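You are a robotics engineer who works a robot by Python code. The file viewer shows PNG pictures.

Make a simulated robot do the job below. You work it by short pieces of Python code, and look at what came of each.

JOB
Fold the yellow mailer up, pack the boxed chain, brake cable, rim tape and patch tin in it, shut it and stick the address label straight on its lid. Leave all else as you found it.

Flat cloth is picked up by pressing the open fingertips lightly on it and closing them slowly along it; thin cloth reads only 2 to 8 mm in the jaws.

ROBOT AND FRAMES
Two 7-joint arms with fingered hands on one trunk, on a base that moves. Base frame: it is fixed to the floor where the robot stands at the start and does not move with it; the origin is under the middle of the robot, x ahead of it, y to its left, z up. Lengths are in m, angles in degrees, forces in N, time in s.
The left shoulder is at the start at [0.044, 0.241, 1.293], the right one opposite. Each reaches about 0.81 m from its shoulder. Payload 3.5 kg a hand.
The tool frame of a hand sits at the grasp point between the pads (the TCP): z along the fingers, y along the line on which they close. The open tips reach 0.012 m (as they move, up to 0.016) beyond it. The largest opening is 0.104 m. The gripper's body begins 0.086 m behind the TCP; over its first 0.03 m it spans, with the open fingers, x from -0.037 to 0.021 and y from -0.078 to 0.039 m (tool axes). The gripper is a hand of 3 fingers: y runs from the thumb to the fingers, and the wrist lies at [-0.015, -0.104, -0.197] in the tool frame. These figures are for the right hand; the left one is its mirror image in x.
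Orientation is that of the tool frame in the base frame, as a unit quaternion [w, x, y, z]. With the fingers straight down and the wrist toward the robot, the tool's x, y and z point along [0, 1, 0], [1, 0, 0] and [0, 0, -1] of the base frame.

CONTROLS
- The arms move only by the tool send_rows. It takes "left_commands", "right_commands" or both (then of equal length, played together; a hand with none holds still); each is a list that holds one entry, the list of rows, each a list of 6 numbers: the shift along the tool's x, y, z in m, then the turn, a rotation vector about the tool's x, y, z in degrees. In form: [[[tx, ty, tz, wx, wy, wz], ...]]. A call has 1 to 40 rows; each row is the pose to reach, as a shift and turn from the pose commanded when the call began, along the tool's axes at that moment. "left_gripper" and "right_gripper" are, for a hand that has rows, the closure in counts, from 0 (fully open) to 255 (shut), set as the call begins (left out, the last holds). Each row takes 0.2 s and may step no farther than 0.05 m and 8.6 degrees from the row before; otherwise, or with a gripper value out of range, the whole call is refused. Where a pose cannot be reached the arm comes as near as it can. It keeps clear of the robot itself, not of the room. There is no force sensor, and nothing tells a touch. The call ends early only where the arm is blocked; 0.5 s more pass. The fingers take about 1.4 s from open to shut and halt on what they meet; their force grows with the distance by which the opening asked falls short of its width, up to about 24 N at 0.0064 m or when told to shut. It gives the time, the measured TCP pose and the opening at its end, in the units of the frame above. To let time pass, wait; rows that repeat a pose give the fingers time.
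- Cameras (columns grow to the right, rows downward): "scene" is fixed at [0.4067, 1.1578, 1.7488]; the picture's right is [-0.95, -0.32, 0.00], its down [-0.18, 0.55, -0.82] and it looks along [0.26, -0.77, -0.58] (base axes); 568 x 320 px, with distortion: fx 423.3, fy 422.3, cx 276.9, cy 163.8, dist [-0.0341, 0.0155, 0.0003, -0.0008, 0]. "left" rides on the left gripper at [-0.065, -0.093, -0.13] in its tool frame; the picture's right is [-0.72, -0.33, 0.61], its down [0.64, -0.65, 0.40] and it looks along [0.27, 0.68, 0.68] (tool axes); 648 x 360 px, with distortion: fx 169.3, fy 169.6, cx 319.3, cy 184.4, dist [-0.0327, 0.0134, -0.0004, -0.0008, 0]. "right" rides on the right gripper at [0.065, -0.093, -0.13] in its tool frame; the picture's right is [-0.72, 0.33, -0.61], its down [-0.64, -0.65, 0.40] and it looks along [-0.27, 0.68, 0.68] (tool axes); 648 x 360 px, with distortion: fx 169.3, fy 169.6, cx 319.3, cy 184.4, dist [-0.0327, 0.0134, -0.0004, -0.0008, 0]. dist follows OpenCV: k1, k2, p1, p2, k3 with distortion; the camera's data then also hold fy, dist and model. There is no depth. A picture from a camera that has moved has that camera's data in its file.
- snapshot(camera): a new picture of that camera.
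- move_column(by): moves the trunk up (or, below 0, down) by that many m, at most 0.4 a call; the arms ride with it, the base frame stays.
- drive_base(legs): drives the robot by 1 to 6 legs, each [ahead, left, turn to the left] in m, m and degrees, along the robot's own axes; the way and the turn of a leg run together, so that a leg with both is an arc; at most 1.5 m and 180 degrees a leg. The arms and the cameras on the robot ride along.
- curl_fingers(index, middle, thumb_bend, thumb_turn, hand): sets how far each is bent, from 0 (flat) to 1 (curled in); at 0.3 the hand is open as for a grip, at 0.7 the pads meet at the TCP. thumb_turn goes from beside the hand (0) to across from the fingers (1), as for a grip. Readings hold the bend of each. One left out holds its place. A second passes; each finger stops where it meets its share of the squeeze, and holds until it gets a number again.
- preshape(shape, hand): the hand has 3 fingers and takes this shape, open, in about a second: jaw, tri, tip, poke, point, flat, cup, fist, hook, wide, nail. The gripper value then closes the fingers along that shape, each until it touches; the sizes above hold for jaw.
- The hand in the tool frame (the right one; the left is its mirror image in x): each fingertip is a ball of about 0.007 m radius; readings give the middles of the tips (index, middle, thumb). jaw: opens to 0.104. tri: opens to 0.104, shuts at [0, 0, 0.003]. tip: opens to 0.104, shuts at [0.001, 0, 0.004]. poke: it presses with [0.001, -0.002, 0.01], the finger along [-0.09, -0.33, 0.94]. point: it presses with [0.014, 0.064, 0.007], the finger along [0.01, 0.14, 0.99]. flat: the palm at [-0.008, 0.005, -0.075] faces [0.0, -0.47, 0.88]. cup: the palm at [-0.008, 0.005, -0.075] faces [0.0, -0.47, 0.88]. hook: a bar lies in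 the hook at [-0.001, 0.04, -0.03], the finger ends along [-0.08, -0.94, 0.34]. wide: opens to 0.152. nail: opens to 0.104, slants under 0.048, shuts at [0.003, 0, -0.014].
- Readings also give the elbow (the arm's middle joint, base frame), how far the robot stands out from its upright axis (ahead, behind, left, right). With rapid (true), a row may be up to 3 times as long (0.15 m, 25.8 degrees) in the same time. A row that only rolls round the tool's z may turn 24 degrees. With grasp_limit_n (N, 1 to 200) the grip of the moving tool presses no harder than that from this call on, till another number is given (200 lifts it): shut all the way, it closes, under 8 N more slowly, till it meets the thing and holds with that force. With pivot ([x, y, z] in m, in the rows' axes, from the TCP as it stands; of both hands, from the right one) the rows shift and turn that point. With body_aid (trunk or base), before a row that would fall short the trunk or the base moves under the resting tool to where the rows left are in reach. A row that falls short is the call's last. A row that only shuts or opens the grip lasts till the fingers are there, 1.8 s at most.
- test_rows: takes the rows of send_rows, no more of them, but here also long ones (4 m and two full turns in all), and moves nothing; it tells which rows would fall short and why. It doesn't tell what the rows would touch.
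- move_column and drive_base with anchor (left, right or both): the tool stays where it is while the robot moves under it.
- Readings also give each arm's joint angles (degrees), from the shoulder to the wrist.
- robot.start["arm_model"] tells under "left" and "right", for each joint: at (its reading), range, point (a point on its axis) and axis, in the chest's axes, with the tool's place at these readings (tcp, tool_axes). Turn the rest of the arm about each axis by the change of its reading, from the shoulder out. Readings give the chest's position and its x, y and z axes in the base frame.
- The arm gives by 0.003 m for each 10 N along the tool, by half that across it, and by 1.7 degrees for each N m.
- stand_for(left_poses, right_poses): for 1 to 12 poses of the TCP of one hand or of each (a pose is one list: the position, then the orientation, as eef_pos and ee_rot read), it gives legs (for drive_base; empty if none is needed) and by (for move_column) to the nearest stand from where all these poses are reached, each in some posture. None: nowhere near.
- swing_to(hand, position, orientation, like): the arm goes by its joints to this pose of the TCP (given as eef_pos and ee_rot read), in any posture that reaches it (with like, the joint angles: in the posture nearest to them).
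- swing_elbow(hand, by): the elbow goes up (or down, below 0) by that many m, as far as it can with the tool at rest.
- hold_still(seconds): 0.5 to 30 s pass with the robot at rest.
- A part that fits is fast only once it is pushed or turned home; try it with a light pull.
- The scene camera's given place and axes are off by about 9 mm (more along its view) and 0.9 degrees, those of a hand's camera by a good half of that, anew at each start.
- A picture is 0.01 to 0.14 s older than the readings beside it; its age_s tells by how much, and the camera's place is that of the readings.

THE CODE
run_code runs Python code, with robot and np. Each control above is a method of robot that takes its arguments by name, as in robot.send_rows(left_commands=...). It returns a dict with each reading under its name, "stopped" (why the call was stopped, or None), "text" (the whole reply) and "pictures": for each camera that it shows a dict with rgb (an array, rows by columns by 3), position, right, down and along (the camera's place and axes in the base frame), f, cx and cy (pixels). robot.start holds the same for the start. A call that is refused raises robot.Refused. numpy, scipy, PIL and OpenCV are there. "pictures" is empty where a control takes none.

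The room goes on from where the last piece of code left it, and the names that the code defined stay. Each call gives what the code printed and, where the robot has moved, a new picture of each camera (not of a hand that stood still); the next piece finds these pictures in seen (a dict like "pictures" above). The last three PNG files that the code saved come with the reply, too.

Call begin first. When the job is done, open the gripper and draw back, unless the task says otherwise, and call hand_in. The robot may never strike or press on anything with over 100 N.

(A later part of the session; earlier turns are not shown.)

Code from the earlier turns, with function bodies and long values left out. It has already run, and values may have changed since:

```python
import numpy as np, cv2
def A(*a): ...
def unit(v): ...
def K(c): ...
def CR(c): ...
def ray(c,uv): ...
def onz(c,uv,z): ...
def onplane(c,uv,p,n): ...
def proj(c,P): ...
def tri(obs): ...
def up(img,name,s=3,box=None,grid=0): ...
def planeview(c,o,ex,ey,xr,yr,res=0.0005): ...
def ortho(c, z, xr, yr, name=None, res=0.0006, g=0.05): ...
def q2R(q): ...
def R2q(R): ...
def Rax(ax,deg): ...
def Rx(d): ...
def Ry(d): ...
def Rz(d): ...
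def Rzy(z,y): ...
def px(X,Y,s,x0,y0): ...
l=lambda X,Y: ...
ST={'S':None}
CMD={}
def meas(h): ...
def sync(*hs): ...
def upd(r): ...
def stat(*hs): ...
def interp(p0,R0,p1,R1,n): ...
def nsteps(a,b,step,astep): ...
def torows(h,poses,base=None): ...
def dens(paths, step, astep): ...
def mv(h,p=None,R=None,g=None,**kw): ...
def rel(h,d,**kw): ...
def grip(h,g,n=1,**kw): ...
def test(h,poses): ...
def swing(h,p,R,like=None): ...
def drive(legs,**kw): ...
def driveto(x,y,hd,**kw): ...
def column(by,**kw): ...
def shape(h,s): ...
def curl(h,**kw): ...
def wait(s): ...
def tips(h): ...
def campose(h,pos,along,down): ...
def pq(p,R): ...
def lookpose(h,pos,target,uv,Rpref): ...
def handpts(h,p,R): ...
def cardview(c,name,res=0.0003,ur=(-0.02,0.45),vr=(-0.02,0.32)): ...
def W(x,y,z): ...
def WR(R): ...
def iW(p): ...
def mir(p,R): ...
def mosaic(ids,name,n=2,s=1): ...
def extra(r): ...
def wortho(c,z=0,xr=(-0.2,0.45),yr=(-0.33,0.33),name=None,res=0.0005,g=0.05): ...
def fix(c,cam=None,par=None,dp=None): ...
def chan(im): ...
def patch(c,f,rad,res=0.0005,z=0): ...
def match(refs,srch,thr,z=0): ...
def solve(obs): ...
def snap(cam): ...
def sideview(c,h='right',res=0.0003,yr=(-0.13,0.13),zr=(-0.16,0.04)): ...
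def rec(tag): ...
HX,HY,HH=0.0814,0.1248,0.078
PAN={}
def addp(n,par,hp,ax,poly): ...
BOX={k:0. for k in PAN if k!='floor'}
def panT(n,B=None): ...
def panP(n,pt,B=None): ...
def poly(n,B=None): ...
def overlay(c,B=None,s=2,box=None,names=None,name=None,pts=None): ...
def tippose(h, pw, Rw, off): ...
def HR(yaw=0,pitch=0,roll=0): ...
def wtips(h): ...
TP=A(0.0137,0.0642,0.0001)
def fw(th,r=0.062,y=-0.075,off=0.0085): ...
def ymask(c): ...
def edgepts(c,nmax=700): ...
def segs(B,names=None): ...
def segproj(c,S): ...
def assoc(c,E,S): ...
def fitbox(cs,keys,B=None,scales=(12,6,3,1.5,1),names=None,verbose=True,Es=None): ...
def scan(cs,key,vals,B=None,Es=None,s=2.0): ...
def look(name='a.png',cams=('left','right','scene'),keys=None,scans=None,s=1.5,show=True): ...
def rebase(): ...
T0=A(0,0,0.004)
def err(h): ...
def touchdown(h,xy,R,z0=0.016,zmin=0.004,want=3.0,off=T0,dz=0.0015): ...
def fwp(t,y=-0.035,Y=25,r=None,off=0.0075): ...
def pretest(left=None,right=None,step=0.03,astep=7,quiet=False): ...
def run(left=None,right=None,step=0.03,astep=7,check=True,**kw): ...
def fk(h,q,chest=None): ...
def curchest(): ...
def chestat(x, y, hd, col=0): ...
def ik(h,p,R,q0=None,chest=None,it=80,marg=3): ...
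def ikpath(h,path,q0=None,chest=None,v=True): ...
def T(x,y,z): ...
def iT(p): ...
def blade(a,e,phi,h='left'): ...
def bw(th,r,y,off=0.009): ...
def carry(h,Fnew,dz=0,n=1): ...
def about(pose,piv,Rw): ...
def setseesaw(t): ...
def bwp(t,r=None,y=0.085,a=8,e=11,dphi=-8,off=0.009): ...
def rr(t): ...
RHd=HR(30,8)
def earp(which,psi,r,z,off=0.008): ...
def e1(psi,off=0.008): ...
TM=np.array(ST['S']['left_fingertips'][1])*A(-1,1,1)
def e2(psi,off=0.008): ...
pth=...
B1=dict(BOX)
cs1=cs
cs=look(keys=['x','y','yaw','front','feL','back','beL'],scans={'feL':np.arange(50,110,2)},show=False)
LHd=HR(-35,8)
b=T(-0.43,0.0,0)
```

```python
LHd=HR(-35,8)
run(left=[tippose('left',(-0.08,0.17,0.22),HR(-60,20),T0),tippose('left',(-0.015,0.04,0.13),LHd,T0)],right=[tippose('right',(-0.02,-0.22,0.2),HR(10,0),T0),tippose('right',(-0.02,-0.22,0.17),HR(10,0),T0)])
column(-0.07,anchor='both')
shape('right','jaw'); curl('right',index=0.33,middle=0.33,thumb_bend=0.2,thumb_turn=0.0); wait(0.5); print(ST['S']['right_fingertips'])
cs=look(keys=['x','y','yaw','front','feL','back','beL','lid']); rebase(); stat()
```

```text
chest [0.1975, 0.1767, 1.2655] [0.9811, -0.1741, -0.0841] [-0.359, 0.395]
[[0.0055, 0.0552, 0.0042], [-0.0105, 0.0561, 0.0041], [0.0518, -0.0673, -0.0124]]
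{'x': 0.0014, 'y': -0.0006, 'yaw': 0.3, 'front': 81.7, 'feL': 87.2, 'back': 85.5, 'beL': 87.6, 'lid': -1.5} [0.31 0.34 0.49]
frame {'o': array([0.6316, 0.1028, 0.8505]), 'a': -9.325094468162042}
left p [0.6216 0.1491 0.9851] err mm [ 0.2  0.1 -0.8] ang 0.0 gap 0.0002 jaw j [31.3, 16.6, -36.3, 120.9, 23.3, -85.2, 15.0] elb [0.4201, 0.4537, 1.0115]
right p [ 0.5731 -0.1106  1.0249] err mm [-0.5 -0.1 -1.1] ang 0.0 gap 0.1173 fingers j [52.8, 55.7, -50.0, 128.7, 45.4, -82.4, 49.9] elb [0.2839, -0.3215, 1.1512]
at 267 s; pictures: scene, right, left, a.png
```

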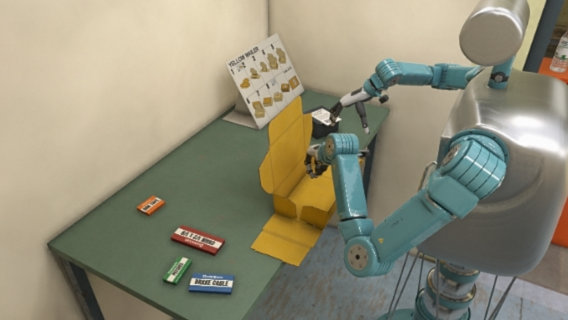

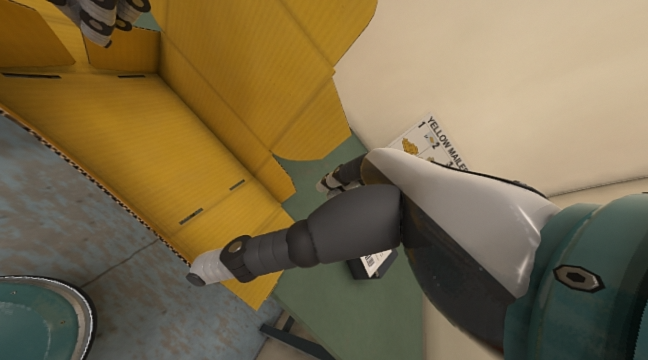

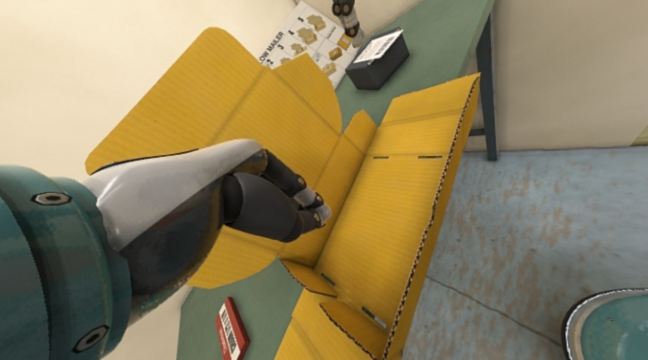

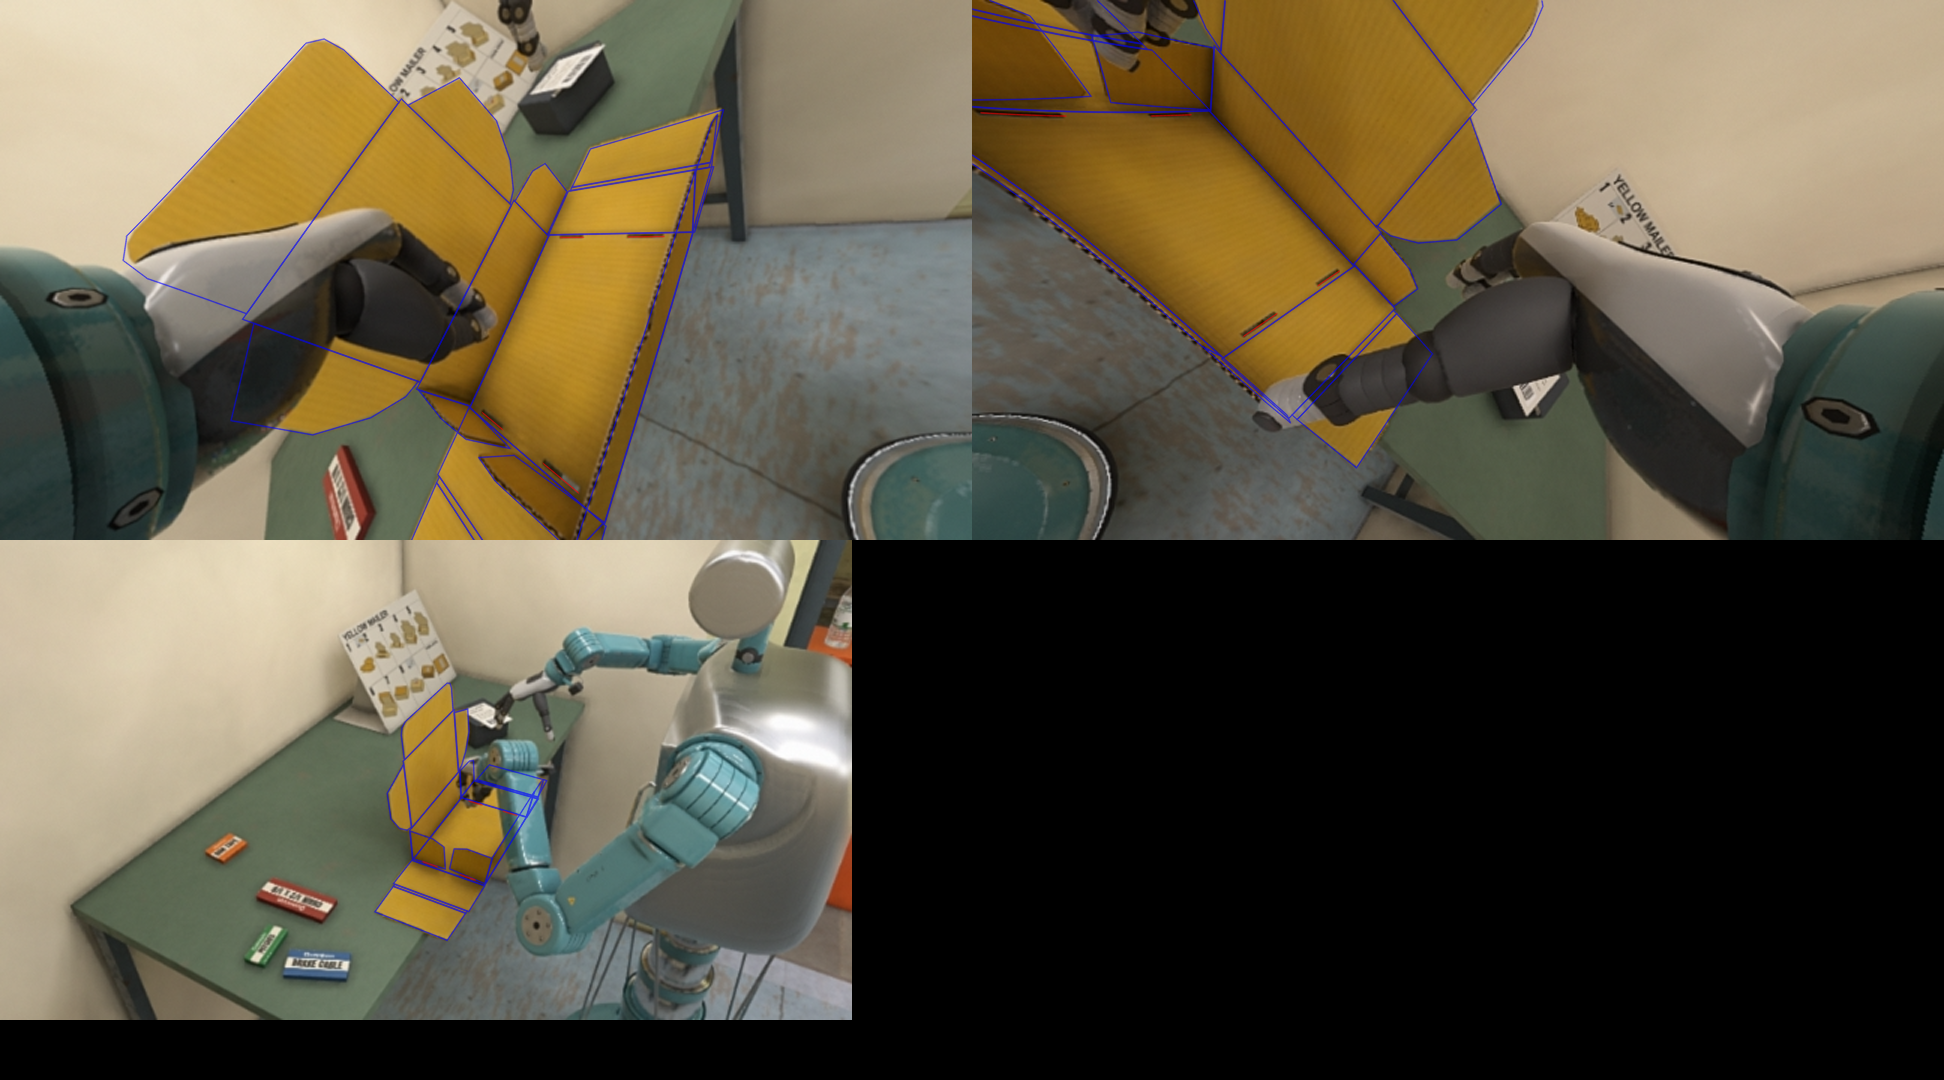

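```python
lib9 = r'''
def _chain(a,b,l1,l2,out):
    d=b-a;L=min(np.linalg.norm(d),l1+l2-1e-5);u=unit(d);x=(l1*l1-l2*l2+L*L)/(2*L);hh=np.sqrt(max(l1*l1-x*x,0));v=unit(out-u*(out@u));return a+u*x+v*hh
def hsph(h,tp=None):
    m=A(1,1,1) if h=='right' else A(-1,1,1)
    tp=np.array(ST['S'][h+'_fingertips'] if tp is None else tp)*m;o=[]
    def seg(n,a,b,r0,r1,k=4):
        for t in np.linspace(0,1,k): o.append((n,(a+(b-a)*t)*m,r0+(r1-r0)*t))
    for n,a,t,l1,l2 in (('ind',A(0.010,0.029,-0.074),tp[0],0.046,0.038),('mid',A(-0.012,0.032,-0.076),tp[1],0.049,0.043)):
        d=t-a;j=_chain(a,t,l1,l2,A(0,d[2],-d[1]));seg(n+'1',a,j,0.011,0.0095);seg(n+'2',j,j+(t-j)*0.7,0.0095,0.008,3);o.append((n+'T',t*m,0.0075))
    a=A(0.008,-0.024,-0.09);j=_chain(a,tp[2],0.047,0.052,A(0.3,-1,-0.2));seg('th1',a,j,0.015,0.012);seg('th2',j,j+(tp[2]-j)*0.75,0.011,0.008,3);o.append(('thT',tp[2]*m,0.0075))
    for x in (0.008,-0.014): seg('palm',A(x,0.02,-0.084),A(x-0.003,-0.045,-0.118),0.014,0.02,5)
    seg('wrist',A(-0.012,-0.07,-0.148),A(-0.015,-0.104,-0.197),0.036,0.046,3)
    seg('cam',A(0.068,-0.10,-0.138),A(0.02,-0.11,-0.18),0.02,0.01,3)
    return [x[0] for x in o],np.array([x[1] for x in o]),np.array([x[2] for x in o])
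def pdist(P,Q):
    n=unit(np.cross(Q[1]-Q[0],Q[2]-Q[0]));hh=(P-Q[0])@n;Pp=P-hh[:,None]*n;ins=np.ones(len(P),bool);de=np.full(len(P),9.)
    for a,b in zip(Q,np.roll(Q,-1,0)):
        d=b-a;ins&=np.cross(d,Pp-a)@n>=0;t=np.clip((P-a)@d/(d@d),0,1);de=np.minimum(de,np.linalg.norm(P-a-t[:,None]*d,axis=1))
    return np.where(ins,abs(hh),de)-0.001
def clear(h,pose,B=None,tp=None,thr=0.012,other=None,tag=''):
    nm,P,r=hsph(h,tp);P=pose[0]+P@pose[1].T;res={}
    for n in PAN:
        d=pdist(P,poly(n,B))-r
        for i in np.argsort(d)[:12]:
            if d[i]<thr: res[(nm[i],n)]=min(res.get((nm[i],n),9),d[i])
    t=iT(P);d=np.hypot(np.maximum(t[:,2],0),np.maximum(-t[:,0],0))-r;i=d.argmin()
    if d[i]<thr: res[(nm[i],'table')]=d[i]
    if other is not None:
        oh='left' if h=='right' else 'right';n2,P2,r2=hsph(oh,other[2] if len(other)>2 else None);P2=other[0]+P2@other[1].T
        D=np.linalg.norm(P[:,None]-P2[None],axis=2)-r[:,None]-r2[None];i,j=np.unravel_index(D.argmin(),D.shape)
        if D[i,j]<0.03: res[(nm[i],'OTHER '+n2[j])]=D[i,j]
    print(tag,', '.join('%s-%s %.0f'%(a,b,v*1000) for (a,b),v in sorted(res.items(),key=lambda x:x[1])[:7]))
def withB(**k): b=dict(BOX);b.update(k);return b
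def touchpose(h,pan,pt,Rw,B,side=-1,tips_=(0,1),off=0.008,tp=None):
    # put the leading fingertip on the panel's face at local point pt; side -1 = the blank's under (outer) face
    tp=np.array(ST['S'][h+'_fingertips'] if tp is None else tp)[list(tips_)];R=WR(Rw);Rp,t=panT(pan,B);n=Rp[:,2]*side
    c=Rp@A(pt[0],pt[1],0.001)+t;v=tp@R.T;v0=v.mean(0);lead=((v-v0)@n).min()
    return c+n*(off-lead)-v0,R
'''
open('lib9.py','w').write(lib9); exec(lib9)
curl('right',thumb_bend=0.1,thumb_turn=0.0); curl('right',thumb_bend=0.1,thumb_turn=0.0); print(ST['S']['right_fingertips'])
LH=tippose('left',(-0.01,0.04,0.009),LHd,T0); clear('left',LH)
def e3(psi,off=0.008):
    B=withB(beR=psi); return touchpose('right','beR',(HX+0.04,-(0.1228+0.06-psi*0.00008)),HR(psi*0.1,0,12),B,off=off),B
for t in (-15,0,30,60,90,110,128):
    p,B=e3(t); clear('right',p,B,other=LH,tag=str(t))
ikpath('right',[e3(t)[0] for t in (-15,60,128)])
```

```text
[[0.0055, 0.0552, 0.0042], [-0.0105, 0.0561, 0.0041], [0.1085, -0.0414, -0.0874]]
 indT-floor -0, indT-table 2, midT-floor 2, thT-floor 2, ind2-floor 10, mid2-floor 12, th2-floor 12
-15 ind2-beR -4, ind1-beR -3, mid2-beR -1, midT-beR -1, indT-beR 3, ind1-dustR 6, palm-dustR 9
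0 ind2-beR -7, ind1-beR -3, indT-beR -1, midT-beR 1, mid2-beR 1, mid1-beR 11
30 ind2-beR -4, ind1-beR -1, indT-beR -0, midT-beR 9, mid2-beR 11
60 indT-beR -0, ind2-beR -0, ind1-beR 3
90 indT-beR -1, ind2-beR 1, ind1-beR 6
110 indT-beR -1, ind2-beR 2, ind1-beR 8
128 indT-beR -0, ind2-beR 2, ind1-beR 8, midT-beR 9, mid2-beR 9, mid1-beR 10
right [ 43.  40. -54. 101.  31. -62.  57.] err 0.000 elb [-0.26 -0.42  0.23] wr [-0.05 -0.23  0.23]
right [ 38.  48. -55. 115.  31. -62.  57.] err 0.000 elb [-0.29 -0.45  0.24] wr [-0.11 -0.23  0.24]
right [ 41.  40. -59. 114.  30. -64.  54.] err 0.000 elb [-0.27 -0.42  0.22] wr [-0.11 -0.19  0.24]
at 271 s; pictures: scene, right
```

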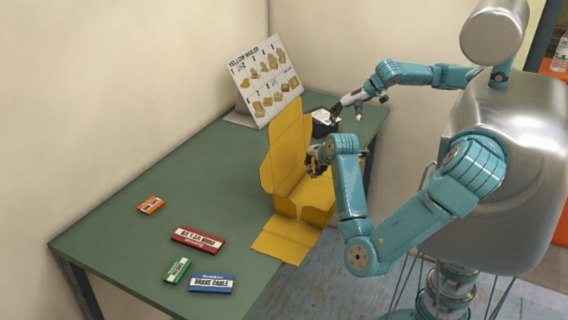

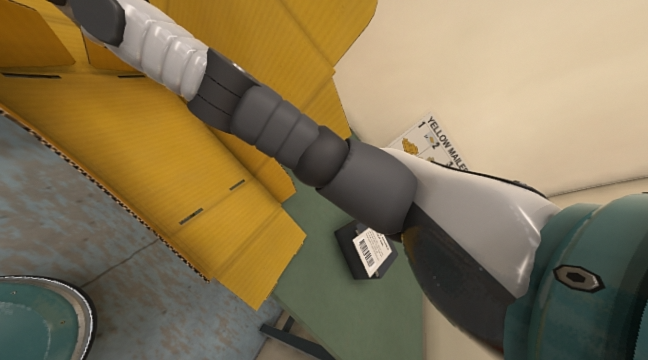

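```python
run(left=[tippose('left',(-0.01,0.04,0.03),LHd,T0)])
touchdown('left',(-0.01,0.04),LHd,z0=0.015,want=3.5)
p0,R0=e3(-15)[0]
pth=[(p0+WR(A(0,-0.05,0.09)),R0),(p0+WR(A(0,-0.05,0.0)),R0),(p0,R0)]
for p in pth: clear('right',p)
run(right=pth,step=0.02)
run(right=[e3(t)[0] for t in list(range(-5,126,5))+[128]],step=0.008); print(err('left'),err('right'))
BOX['beR']=126; cs=look(keys=['x','y','yaw','back','beR'],scans={'beR':np.arange(90,145,2)},show=False); B1=dict(BOX);cs1=cs
run(right=[e3(t)[0] for t in range(115,69,-10)]+[e3(60,0.012)[0]],step=0.012)
cs=look(keys=['x','y','yaw','front','back','beR'],scans={'beR':np.arange(50,110,2)},show=False)
mosaic([overlay(c,B1,s=1.5) for c in cs1[:2]]+[overlay(c,s=1.5) for c in cs[:2]],'a.png')
```

```text
left down at 0.006 err [ 1.2 -2.7  2.3] e0 -1.8 tips [[-0.011, 0.0312, 0.0084], [-0.0009, 0.048, 0.0108], [-0.0089, 0.0398, 0.0113]]
 
 
 ind1-dustR 6, ind1-beR 8, ind2-beR 8, palm-dustR 9
[ 1.  -2.6  2.2] [ 0.3  0.5 -1.3]
{'x': 0.0004, 'y': -0.0035, 'yaw': 0.1, 'back': 90.1, 'beR': 139.1} [0.28 0.21 0.39]
{'x': 0.0004, 'y': -0.003, 'yaw': 0.2, 'front': 82.2, 'back': 89.6, 'beR': 93.6} [0.38 0.16 0.42]
at 289 s; pictures: scene, right, left, a.png
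```

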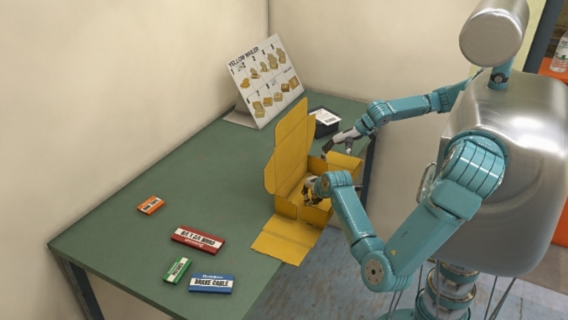

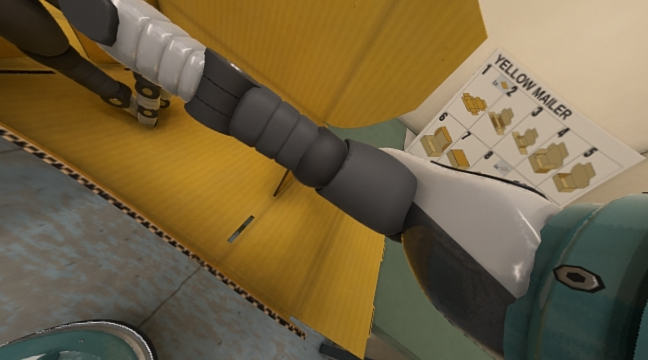

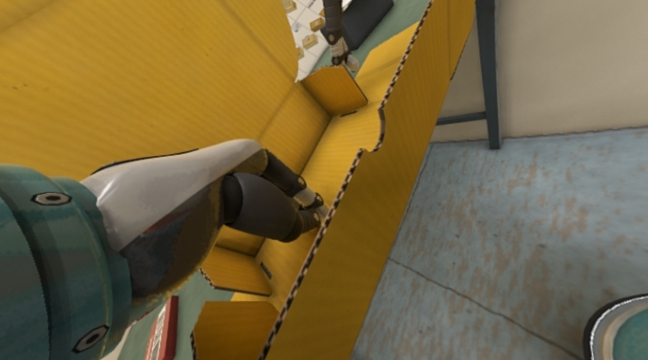

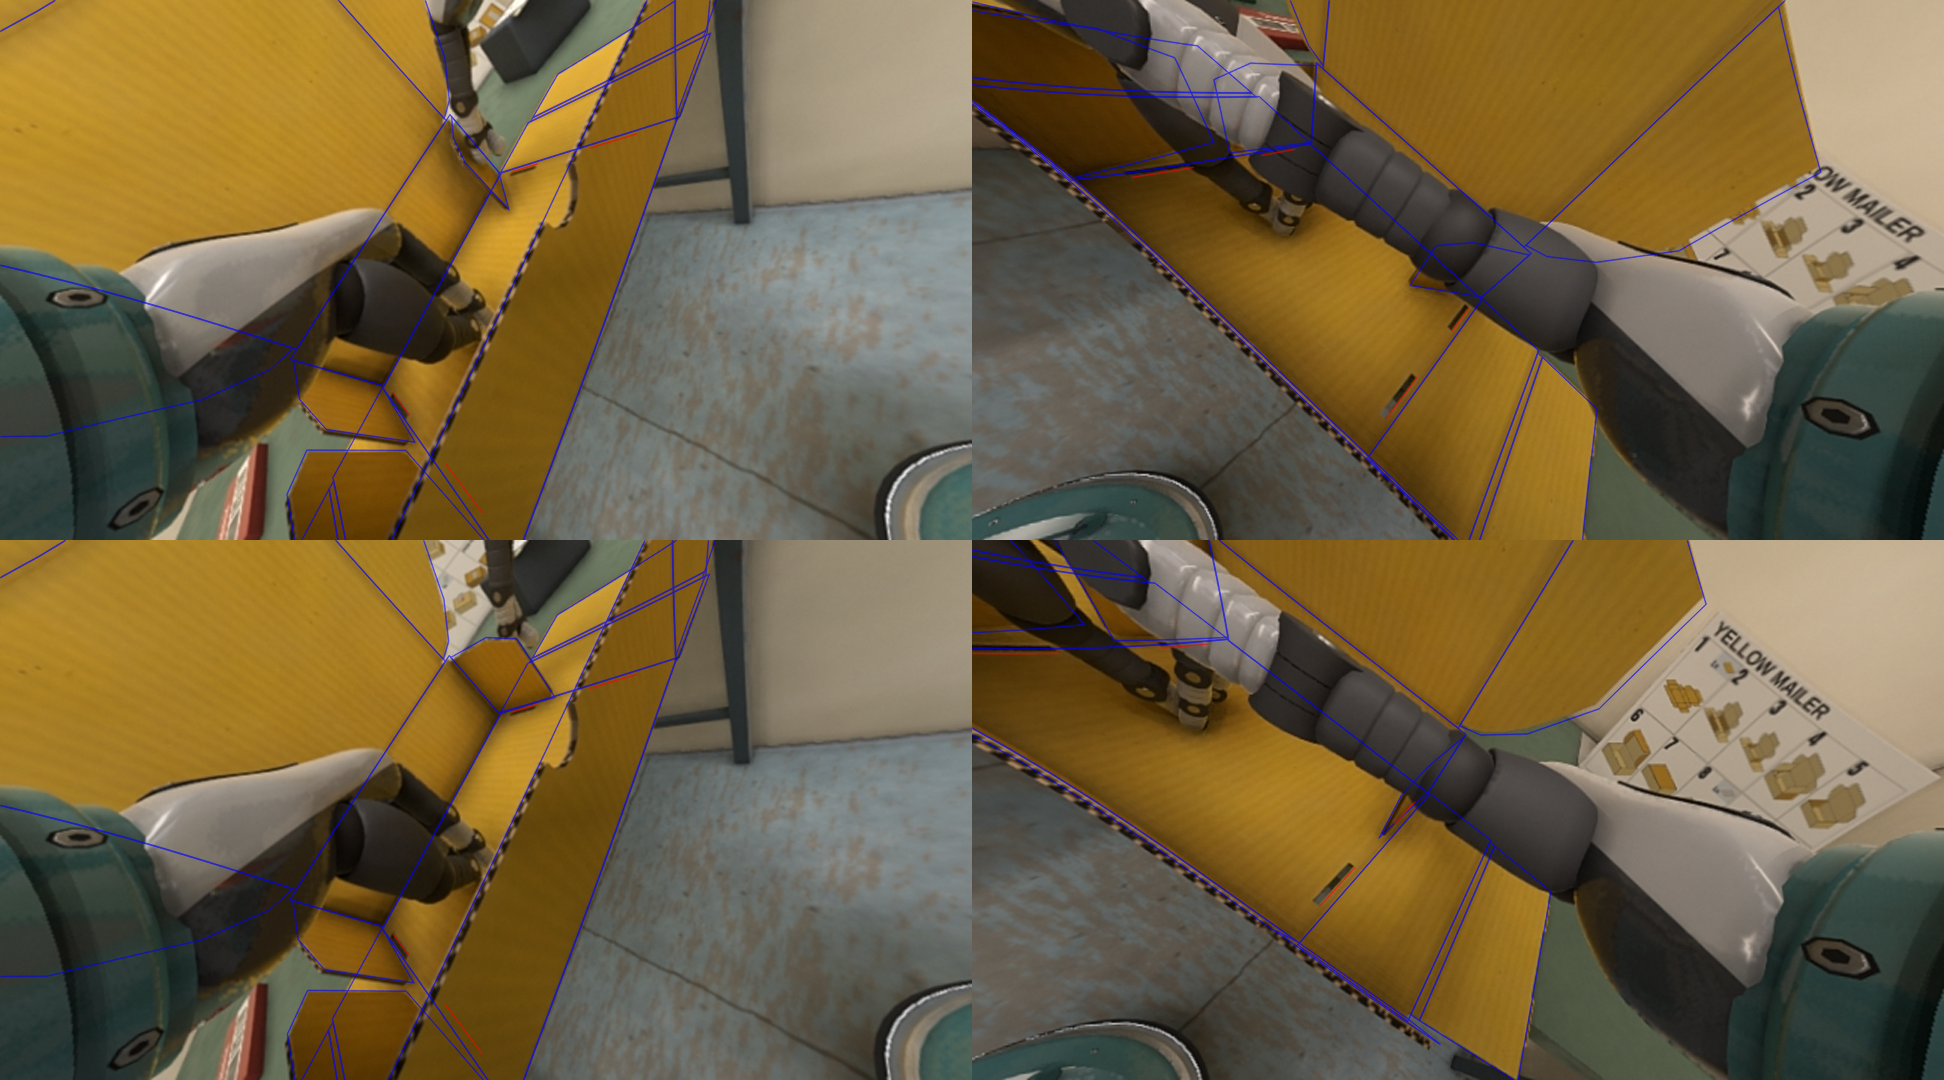

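```python
rebase(); LH=CMD['left']
def e4(psi,off=0.008):
    B=withB(feR=psi); return touchpose('right','feR',(-HX-0.035,-(0.1228+0.058-psi*0.00008)),HR(35+psi*0.35,22,0),B,off=off),B
for t in (0,30,60,90,110,125):
    p,B=e4(t); clear('right',p,B,other=LH,tag=str(t))
p0,R0=e4(-15)[0]; pc,Rc=CMD['right']
pth=[(pc+WR(A(0,-0.03,0.02)),Rc),(pc+WR(A(-0.02,-0.05,0.09)),Rc),(p0+WR(A(0,-0.03,0.09)),R0),(p0,R0)]
for p in pth: clear('right',p,tag='appr')
ikpath('right',pth+[e4(t)[0] for t in (60,125)]); print(pretest(right=pth+[e4(t)[0] for t in range(0,126,10)]))
```

```text
frame {'o': array([0.6315, 0.0997, 0.8505]), 'a': -9.075912988346689}
0 mid2-feR -1, midT-feR -1, indT-feR 2, mid1-feR 3, ind2-feR 6
30 indT-feR -0, midT-feR 3, mid2-feR 4, ind2-feR 4, mid1-feR 7
60 indT-feR -0, ind2-feR 5, midT-feR 8, mid2-feR 10
90 indT-feR -0, ind2-feR 5
110 indT-feR -0, ind2-feR 4
125 indT-feR -0, ind2-feR 4
appr 
appr 
appr 
appr 
right [ 37.  54. -51. 118.  36. -60.  54.] err 0.000 elb [-0.31 -0.47  0.25] wr [-0.12 -0.27  0.25]
right [ 41.  63. -46. 128.  47. -66.  55.] err 0.000 elb [-0.32 -0.49  0.3 ] wr [-0.14 -0.29  0.32]
right [  5.  92. -55. 141. -43. -27. 105.] err 0.017 elb [-0.41 -0.54  0.4 ] wr [-0.29 -0.35  0.23]
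right [  2.  72. -58. 131. -41. -31.  88.] err 0.000 elb [-0.42 -0.51  0.3 ] wr [-0.3  -0.3   0.15]
right [ 50.  70. -88. 110. -31.   7.  85.] err 0.000 elb [-0.34 -0.51  0.32] wr [-0.16 -0.36  0.16]
right [ 62.  56. -93.  92. -35.  33.  85.] err 0.000 elb [-0.27 -0.47  0.31] wr [-0.07 -0.33  0.16]
PRETEST (27 rows): ['right hand would fall short: row 9, 10 (row 9: joint 4 at its end (1 is at the shoulder); short by 0.008 m and 2.0 degrees; another posture of the arm reaches the last pose; with body_aid the robot looks for a place from which the rows are in reach)']
False
at 289 s; pictures: scene
```

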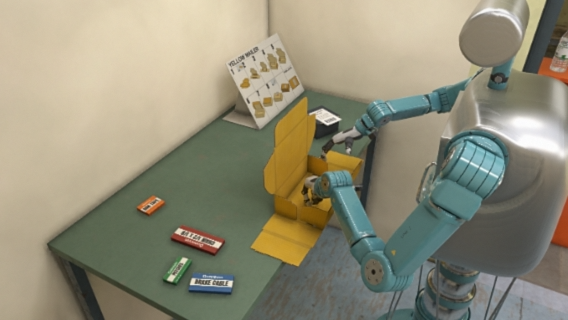

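```python
TI=A(-0.002,0.0555,0.004)
pth=[(pc+WR(A(0,-0.04,0.02)),Rc),tippose('right',(0.02,-0.24,0.075),HR(40,15),TI),tippose('right',(-0.07,-0.245,0.06),HR(45,20),TI),tippose('right',(-0.105,-0.22,0.04),HR(38,22),TI),(p0,R0)]
for p in dens({'right':pth},0.04,15)['right']: clear('right',p,tag='appr')
run(right=pth,step=0.02)
run(right=[e4(t)[0] for t in list(range(-5,121,5))+[123]],step=0.008); print(err('left'),err('right'))
BOX['feR']=126; cs=look(keys=['x','y','yaw','front','feR'],scans={'feR':np.arange(90,145,2)},show=False); B1=dict(BOX);cs1=cs
run(right=[e4(t)[0] for t in range(115,69,-10)]+[e4(60,0.012)[0]],step=0.012)
cs=look(keys=['x','y','yaw','front','back','feR','beR'],scans={'feR':np.arange(50,110,2)},show=False)
mosaic([overlay(c,B1,s=1.5) for c in cs1[:2]]+[overlay(c,s=1.5) for c in cs[:2]],'a.png')
```

```text
appr 
appr 
appr 
appr 
appr 
appr 
appr 
appr 
appr 
appr indT-feR 10
appr midT-feR 11, mid2-feR 12
appr 
[ 1.4 -2.9  2.1] [-0.2 -0.7 -0.2]
{'x': 0.0003, 'y': 0.0016, 'yaw': 0.2, 'front': 88.5, 'feR': 128.9} [0.3  0.26 0.43]
{'x': 0.0002, 'y': 0.001, 'yaw': 0.2, 'front': 88.2, 'back': 90.1, 'feR': 84.7, 'beR': 94.6} [0.39 0.34 0.42]
at 301 s; pictures: scene, right, a.png
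```

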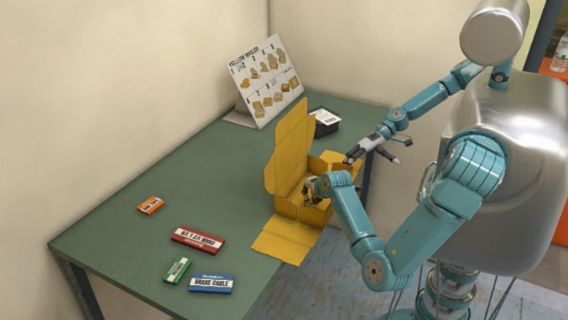

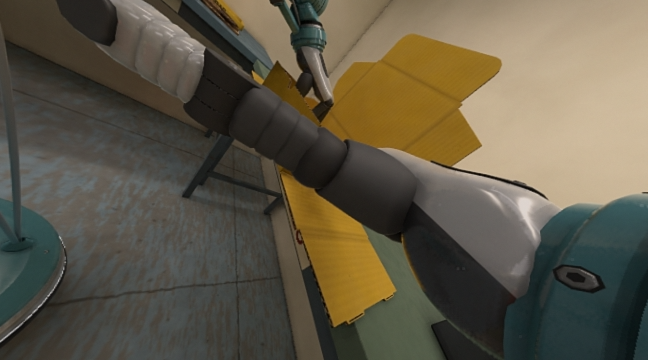

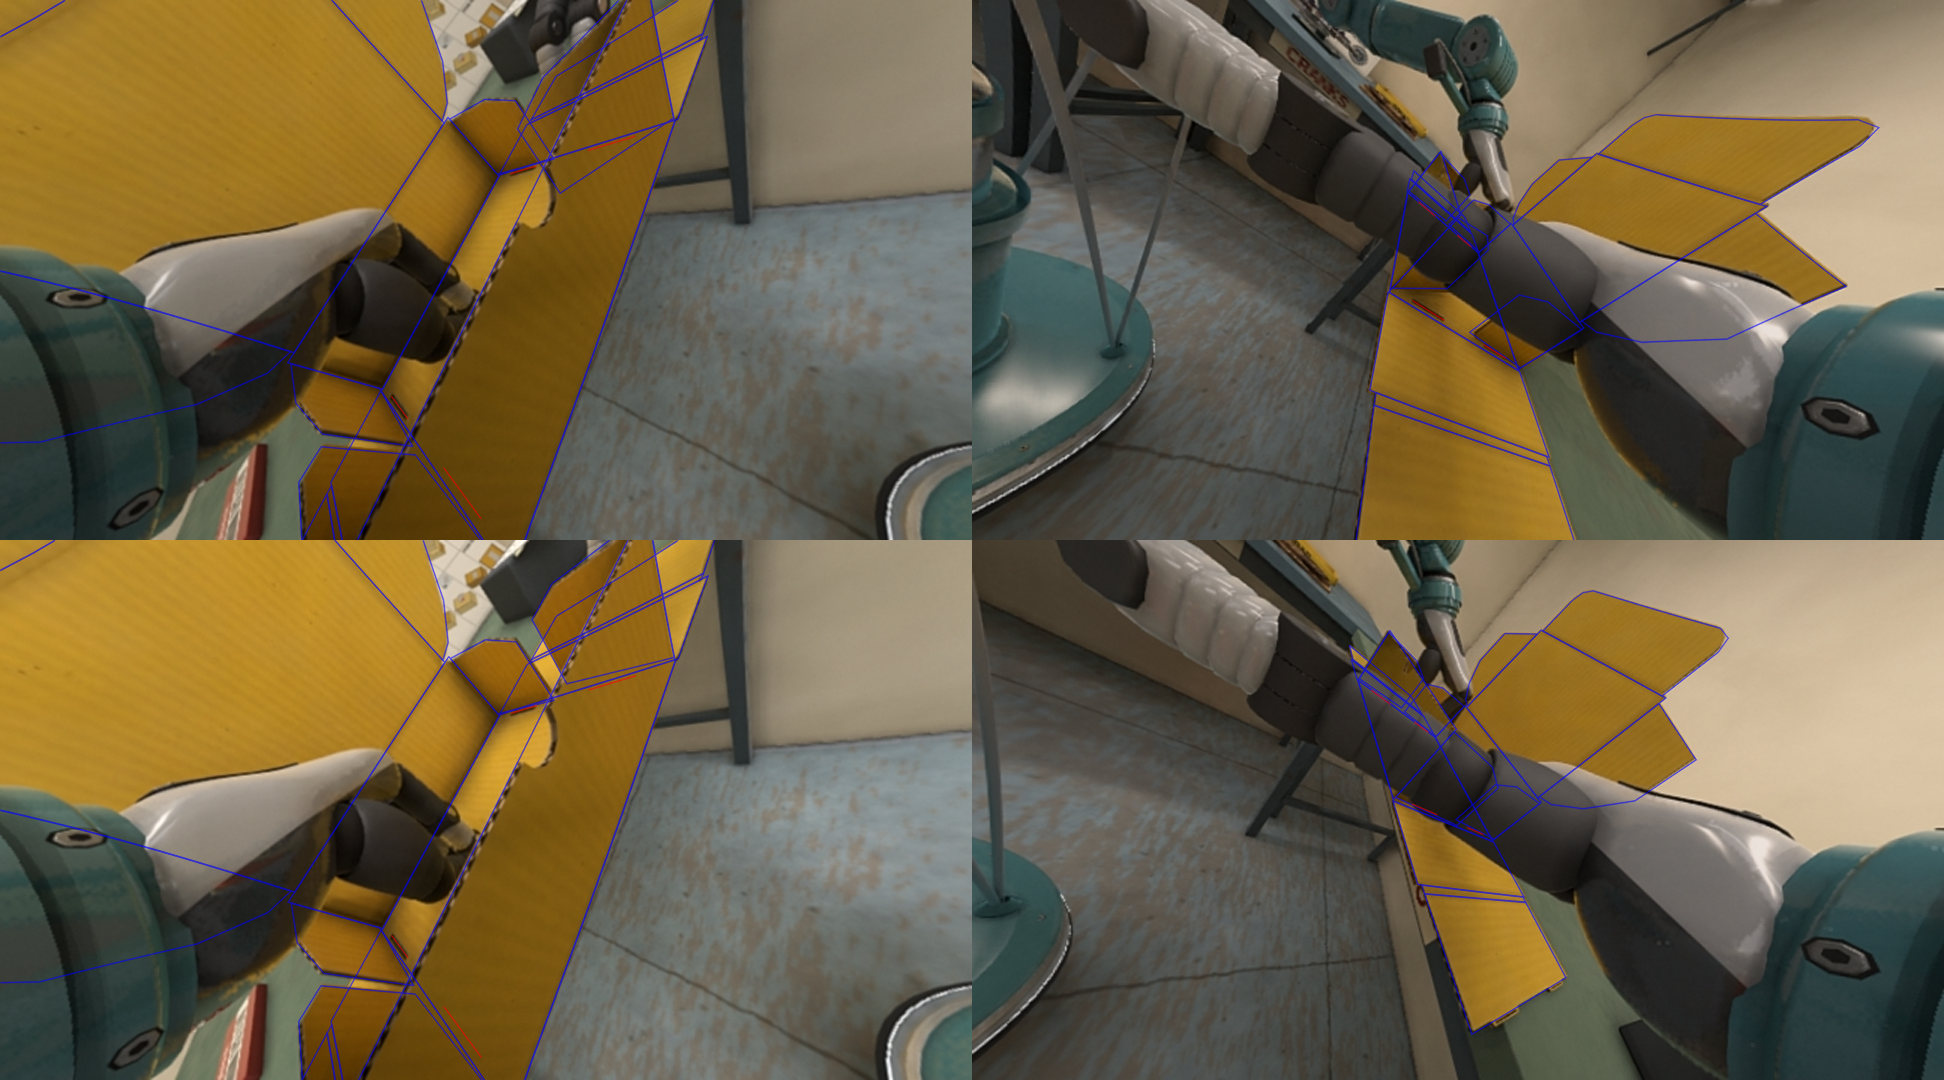

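```python
rebase()
pc,Rc=CMD['right']
run(right=[(pc+WR(A(0.01,-0.03,0.02)),Rc),tippose('right',(0.0,-0.19,0.14),HR(35,15),TI)])
shape('right','point'); wait(0.5); print(ST['S']['right_fingertips'])
B=withB(back=76,lid=-3)
pth=[tippose('right',(0.04,-0.11,0.18),HR(20,20),TP),touchpose('right','lid',(HX+0.18,-0.09),HR(20,20),BOX,side=1,tips_=(0,),off=0.018),touchpose('right','lid',(HX+0.178,-0.09),HR(20,20),B,side=1,tips_=(0,))]
for p in pth: clear('right',p,other=LH)
run(right=pth+[pth[1]],step=0.015)
cs=look(keys=['x','y','yaw','back','lid','beR'],scans={'back':np.arange(78,95,1)},show=False)
Rn=HR(10,-5)
pth=[tippose('right',(0.035,-0.095,0.11),Rn,TP),touchpose('right','beR',(HX+0.048,-0.175),Rn,BOX,side=1,tips_=(0,),off=0.02),touchpose('right','beR',(HX+0.048,-0.175),Rn,withB(beR=80),side=1,tips_=(0,))]
for p in pth: clear('right',p,other=LH)
```

```text
frame {'o': array([0.6319, 0.1007, 0.8505]), 'a': -8.913426521288445}
[[0.0138, 0.0622, 0.0], [-0.009, -0.0069, -0.0571], [0.0169, 0.0308, -0.0266]]
 
 indT-lid 9
 mid1-dustR -10, ind1-lid -8, thT-lid -8, mid2-dustR -7, ind1-dustR -4, ind1-tuck 3, mid2-lid 3
{'x': -0.0001, 'y': 0.0011, 'yaw': -0.2, 'back': 77.9, 'lid': 3.9, 'beR': 90.9} [0.33 0.25 0.49]
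 
 mid2-beR 8, mid1-beR 8, ind2-beR 9, indT-beR 12
 indT-beR -7, ind2-beR -6, ind1-beR 5, thT-beR 6
at 310 s; pictures: scene, right
```

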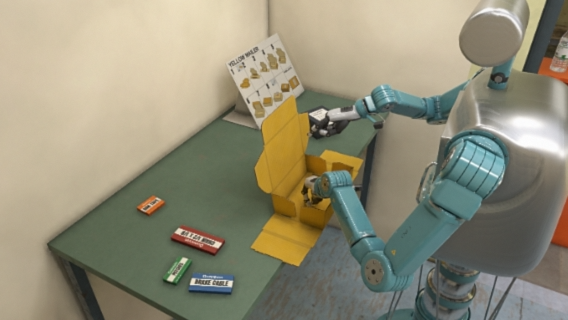

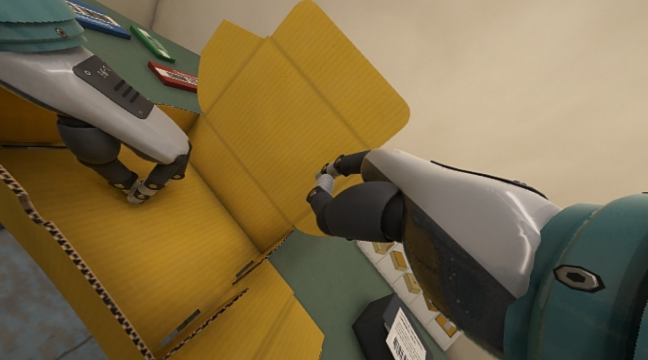

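```python
BOX.update(back=81,lid=0)
run(right=[tippose('right',(0.02,-0.2,0.15),HR(30,25),TP)],left=[tippose('left',(-0.01,0.04,0.025),LHd,T0)])
cs=look(keys=['x','y','yaw','back','lid','beR','front','feR','beL','feL']); rebase()
run(left=[tippose('left',(-0.012,-0.025,0.025),LHd,T0)])
touchdown('left',(-0.012,-0.025),LHd,z0=0.015,want=3.5); LH=CMD['left']
def s1(al,off=0.008):
    B=withB(sideR=al); return touchpose('right','sideR',(-0.064,-(HY+0.066-al*0.0001)),HR(40+max(al,0)*0.25,68-max(al,0)*0.33),B,tips_=(0,),off=off),B
for t in (0,15,30,60,90):
    p,B=s1(t); clear('right',p,B,other=LH,tag=str(t))
p0,R0=s1(0,0.022)[0]
pth=[tippose('right',(-0.09,-0.22,0.09),HR(45,45),TP),tippose('right',(-0.125,-0.22,0.02),HR(42,60),TP),(p0+WR(A(-0.05,-0.025,0)),R0),(p0,R0)]
for p in pth: clear('right',p,tag='appr')
ikpath('right',pth+[s1(t)[0] for t in (45,90)]); print(pretest(right=pth+[s1(t)[0] for t in range(0,91,10)]))
```

```text
{'x': -0.0009, 'y': 0.0019, 'yaw': -0.1, 'back': 81.0, 'lid': -0.6, 'beR': 92.1, 'front': 88.6, 'feR': 84.0, 'beL': 89.3, 'feL': 88.3} [0.36 0.34 0.48]
frame {'o': array([0.6313, 0.1027, 0.8505]), 'a': -9.039143061808206}
left down at 0.006 err [ 0.7 -1.1  3.2] e0 -1.1 tips [[-0.0147, -0.0317, 0.0091], [-0.0051, -0.0177, 0.0105], [-0.0111, -0.0246, 0.0118]]
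0 ind2-stripR -6, ind2-sideR -6, ind2-inR -5, indT-sideR -0, ind1-inR 2, ind1-stripR 3, ind1-sideR 4
15 ind2-stripR -5, ind2-inR -4, ind2-sideR -4, indT-sideR -0, ind1-inR -0, ind1-stripR 2, ind1-sideR 5
30 ind2-stripR -2, ind2-inR -1, ind2-sideR -1, indT-sideR -0, ind1-inR 0, ind1-stripR 3, ind1-sideR 7
60 indT-sideR -0, ind2-sideR 3, ind2-stripR 6, ind2-inR 7, ind1-inR 10, ind1-stripR 11
90 indT-feR -1, indT-sideR -1, ind2-sideR 7, ind2-feR 7
appr 
appr 
appr 
appr ind2-stripR 6, ind2-sideR 6, ind2-inR 7, ind1-inR 7, ind1-stripR 8, ind1-sideR 9
right [-18.  67. -24. 106.  16.  30.  27.] err 0.000 elb [-0.45 -0.51  0.28] wr [-0.25 -0.42  0.11]
right [-12.  45. -31.  77.   9.  59.  21.] err 0.000 elb [-0.47 -0.44  0.19] wr [-0.3  -0.41 -0.03]
right [  2.  30. -35.  46.   5.  79.  21.] err 0.000 elb [-0.42 -0.38  0.14] wr [-0.28 -0.4  -0.1 ]
right [ 10.  26. -37.  40.   3.  77.  23.] err 0.000 elb [-0.38 -0.35  0.14] wr [-0.23 -0.37 -0.1 ]
right [  4.  49. -40.  83.   1.  45.  35.] err 0.000 elb [-0.41 -0.45  0.2 ] wr [-0.2  -0.39  0.02]
right [ 24.  61. -59.  97. -13.  28.  56.] err 0.000 elb [-0.36 -0.49  0.26] wr [-0.16 -0.37  0.11]
True
at 316 s; pictures: scene, right, left, a.png
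```

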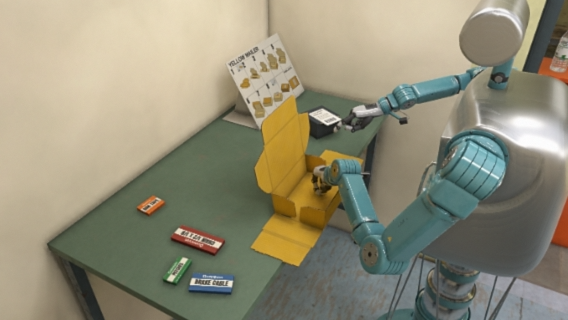

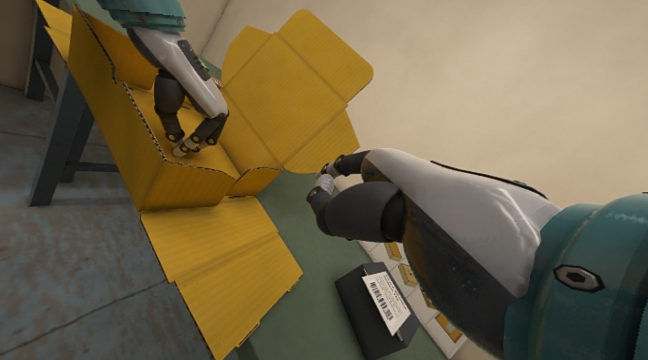

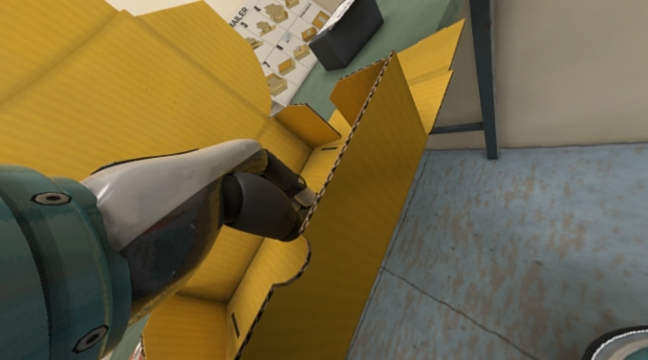

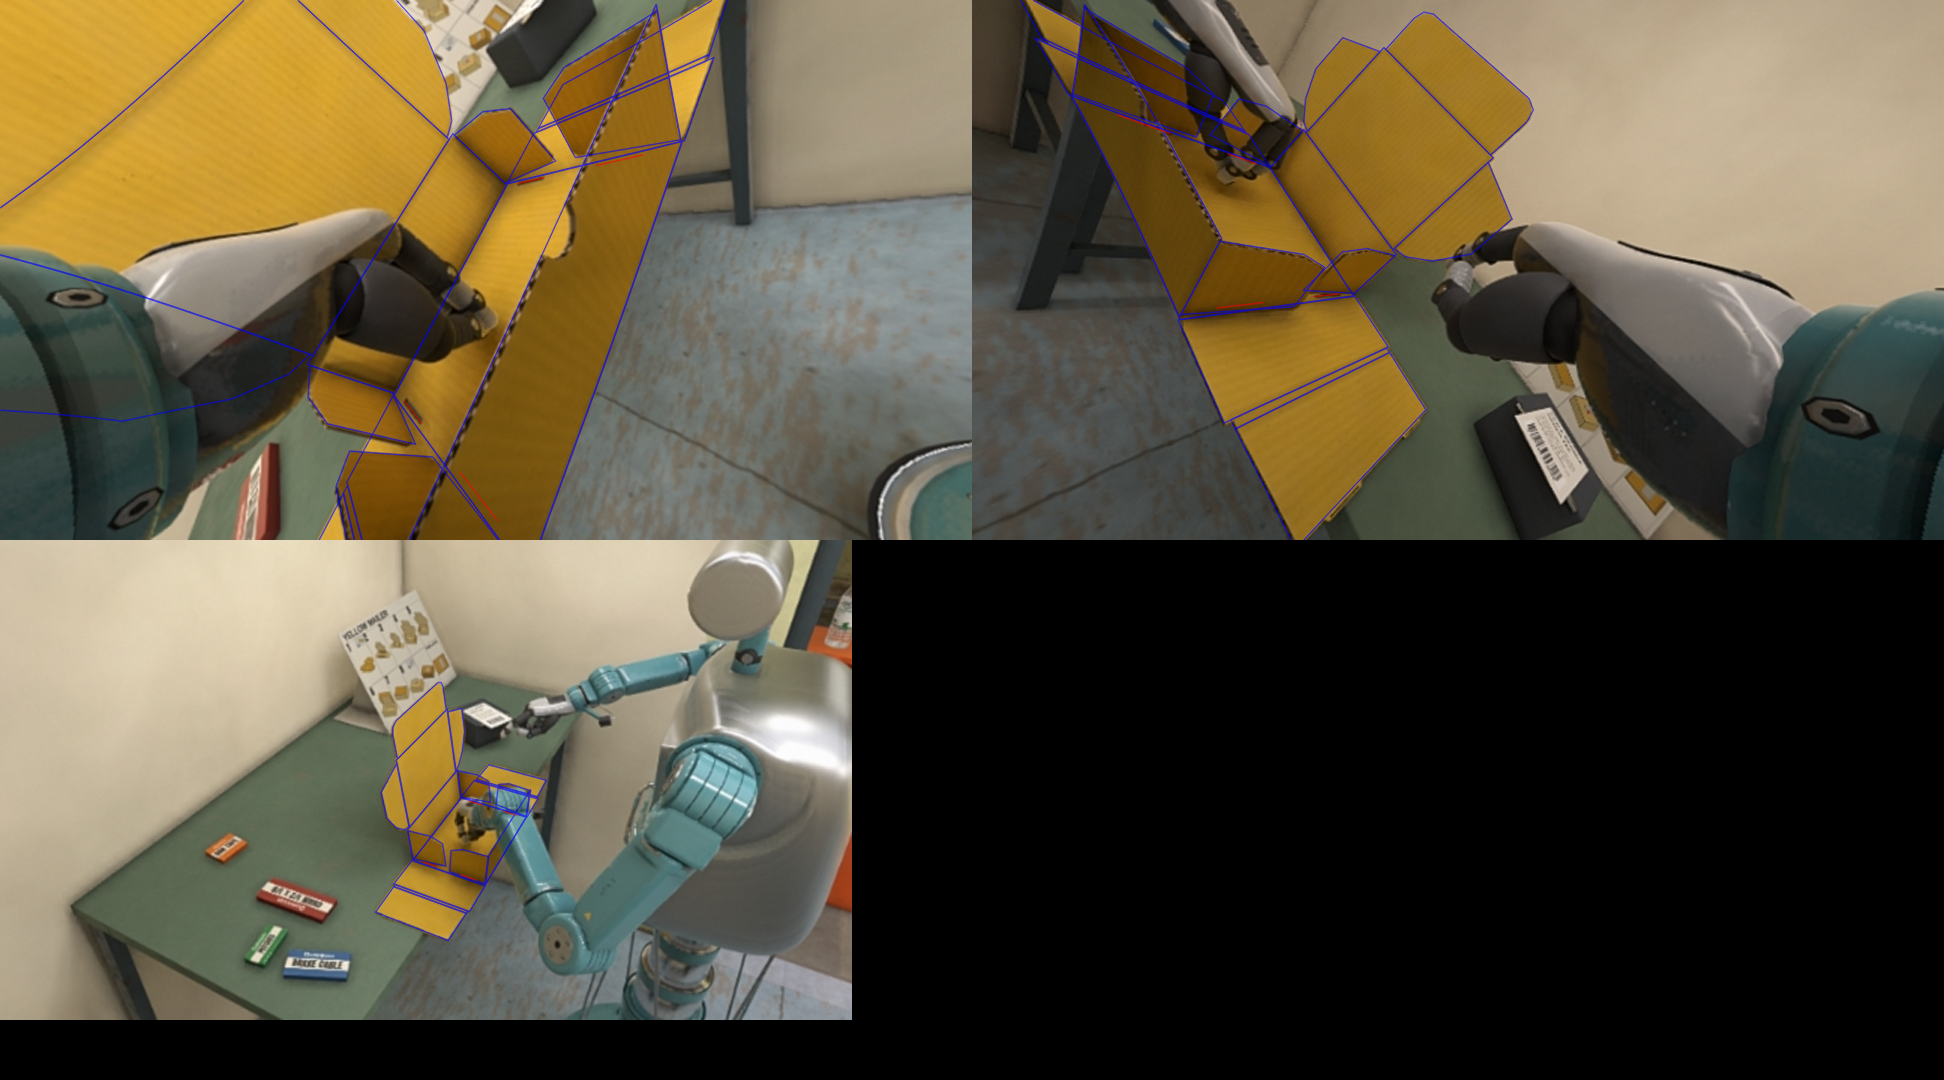

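```python
run(right=pth,step=0.02)
run(right=[s1(t)[0] for t in range(0,51,5)],step=0.008); print(err('left'),err('right'))
BOX['sideR']=48; cs1=look(keys=['x','y','yaw','sideR','feR','front'],scans={'sideR':np.arange(20,70,2)},show=False); B1=dict(BOX)
run(right=[s1(t)[0] for t in range(55,91,5)],step=0.008); print(err('left'),err('right'))
BOX['sideR']=86; cs=look(keys=['x','y','yaw','sideR','feR','front','back'],scans={'sideR':np.arange(60,100,2)},show=False)
mosaic([overlay(c,B1,s=1.5) for c in cs1[:2]]+[overlay(c,s=1.5) for c in cs[:2]],'a.png')
```

```text
[ 0.8 -1.1  2.4] [-1.  -0.6 -0.4]
{'x': 0.001, 'y': -0.001, 'yaw': 0.2, 'sideR': 51.1, 'feR': 89.8, 'front': 85.5} [0.31 0.34 0.46]
[ 1.  -0.7  2.4] [ 0.3 -2.1 -0.4]
{'x': 0.0014, 'y': 0.0008, 'yaw': -0.4, 'sideR': 89.7, 'feR': 85.1, 'front': 86.1, 'back': 81.4} [0.27 0.4  0.48]
at 325 s; pictures: scene, right, a.png
```

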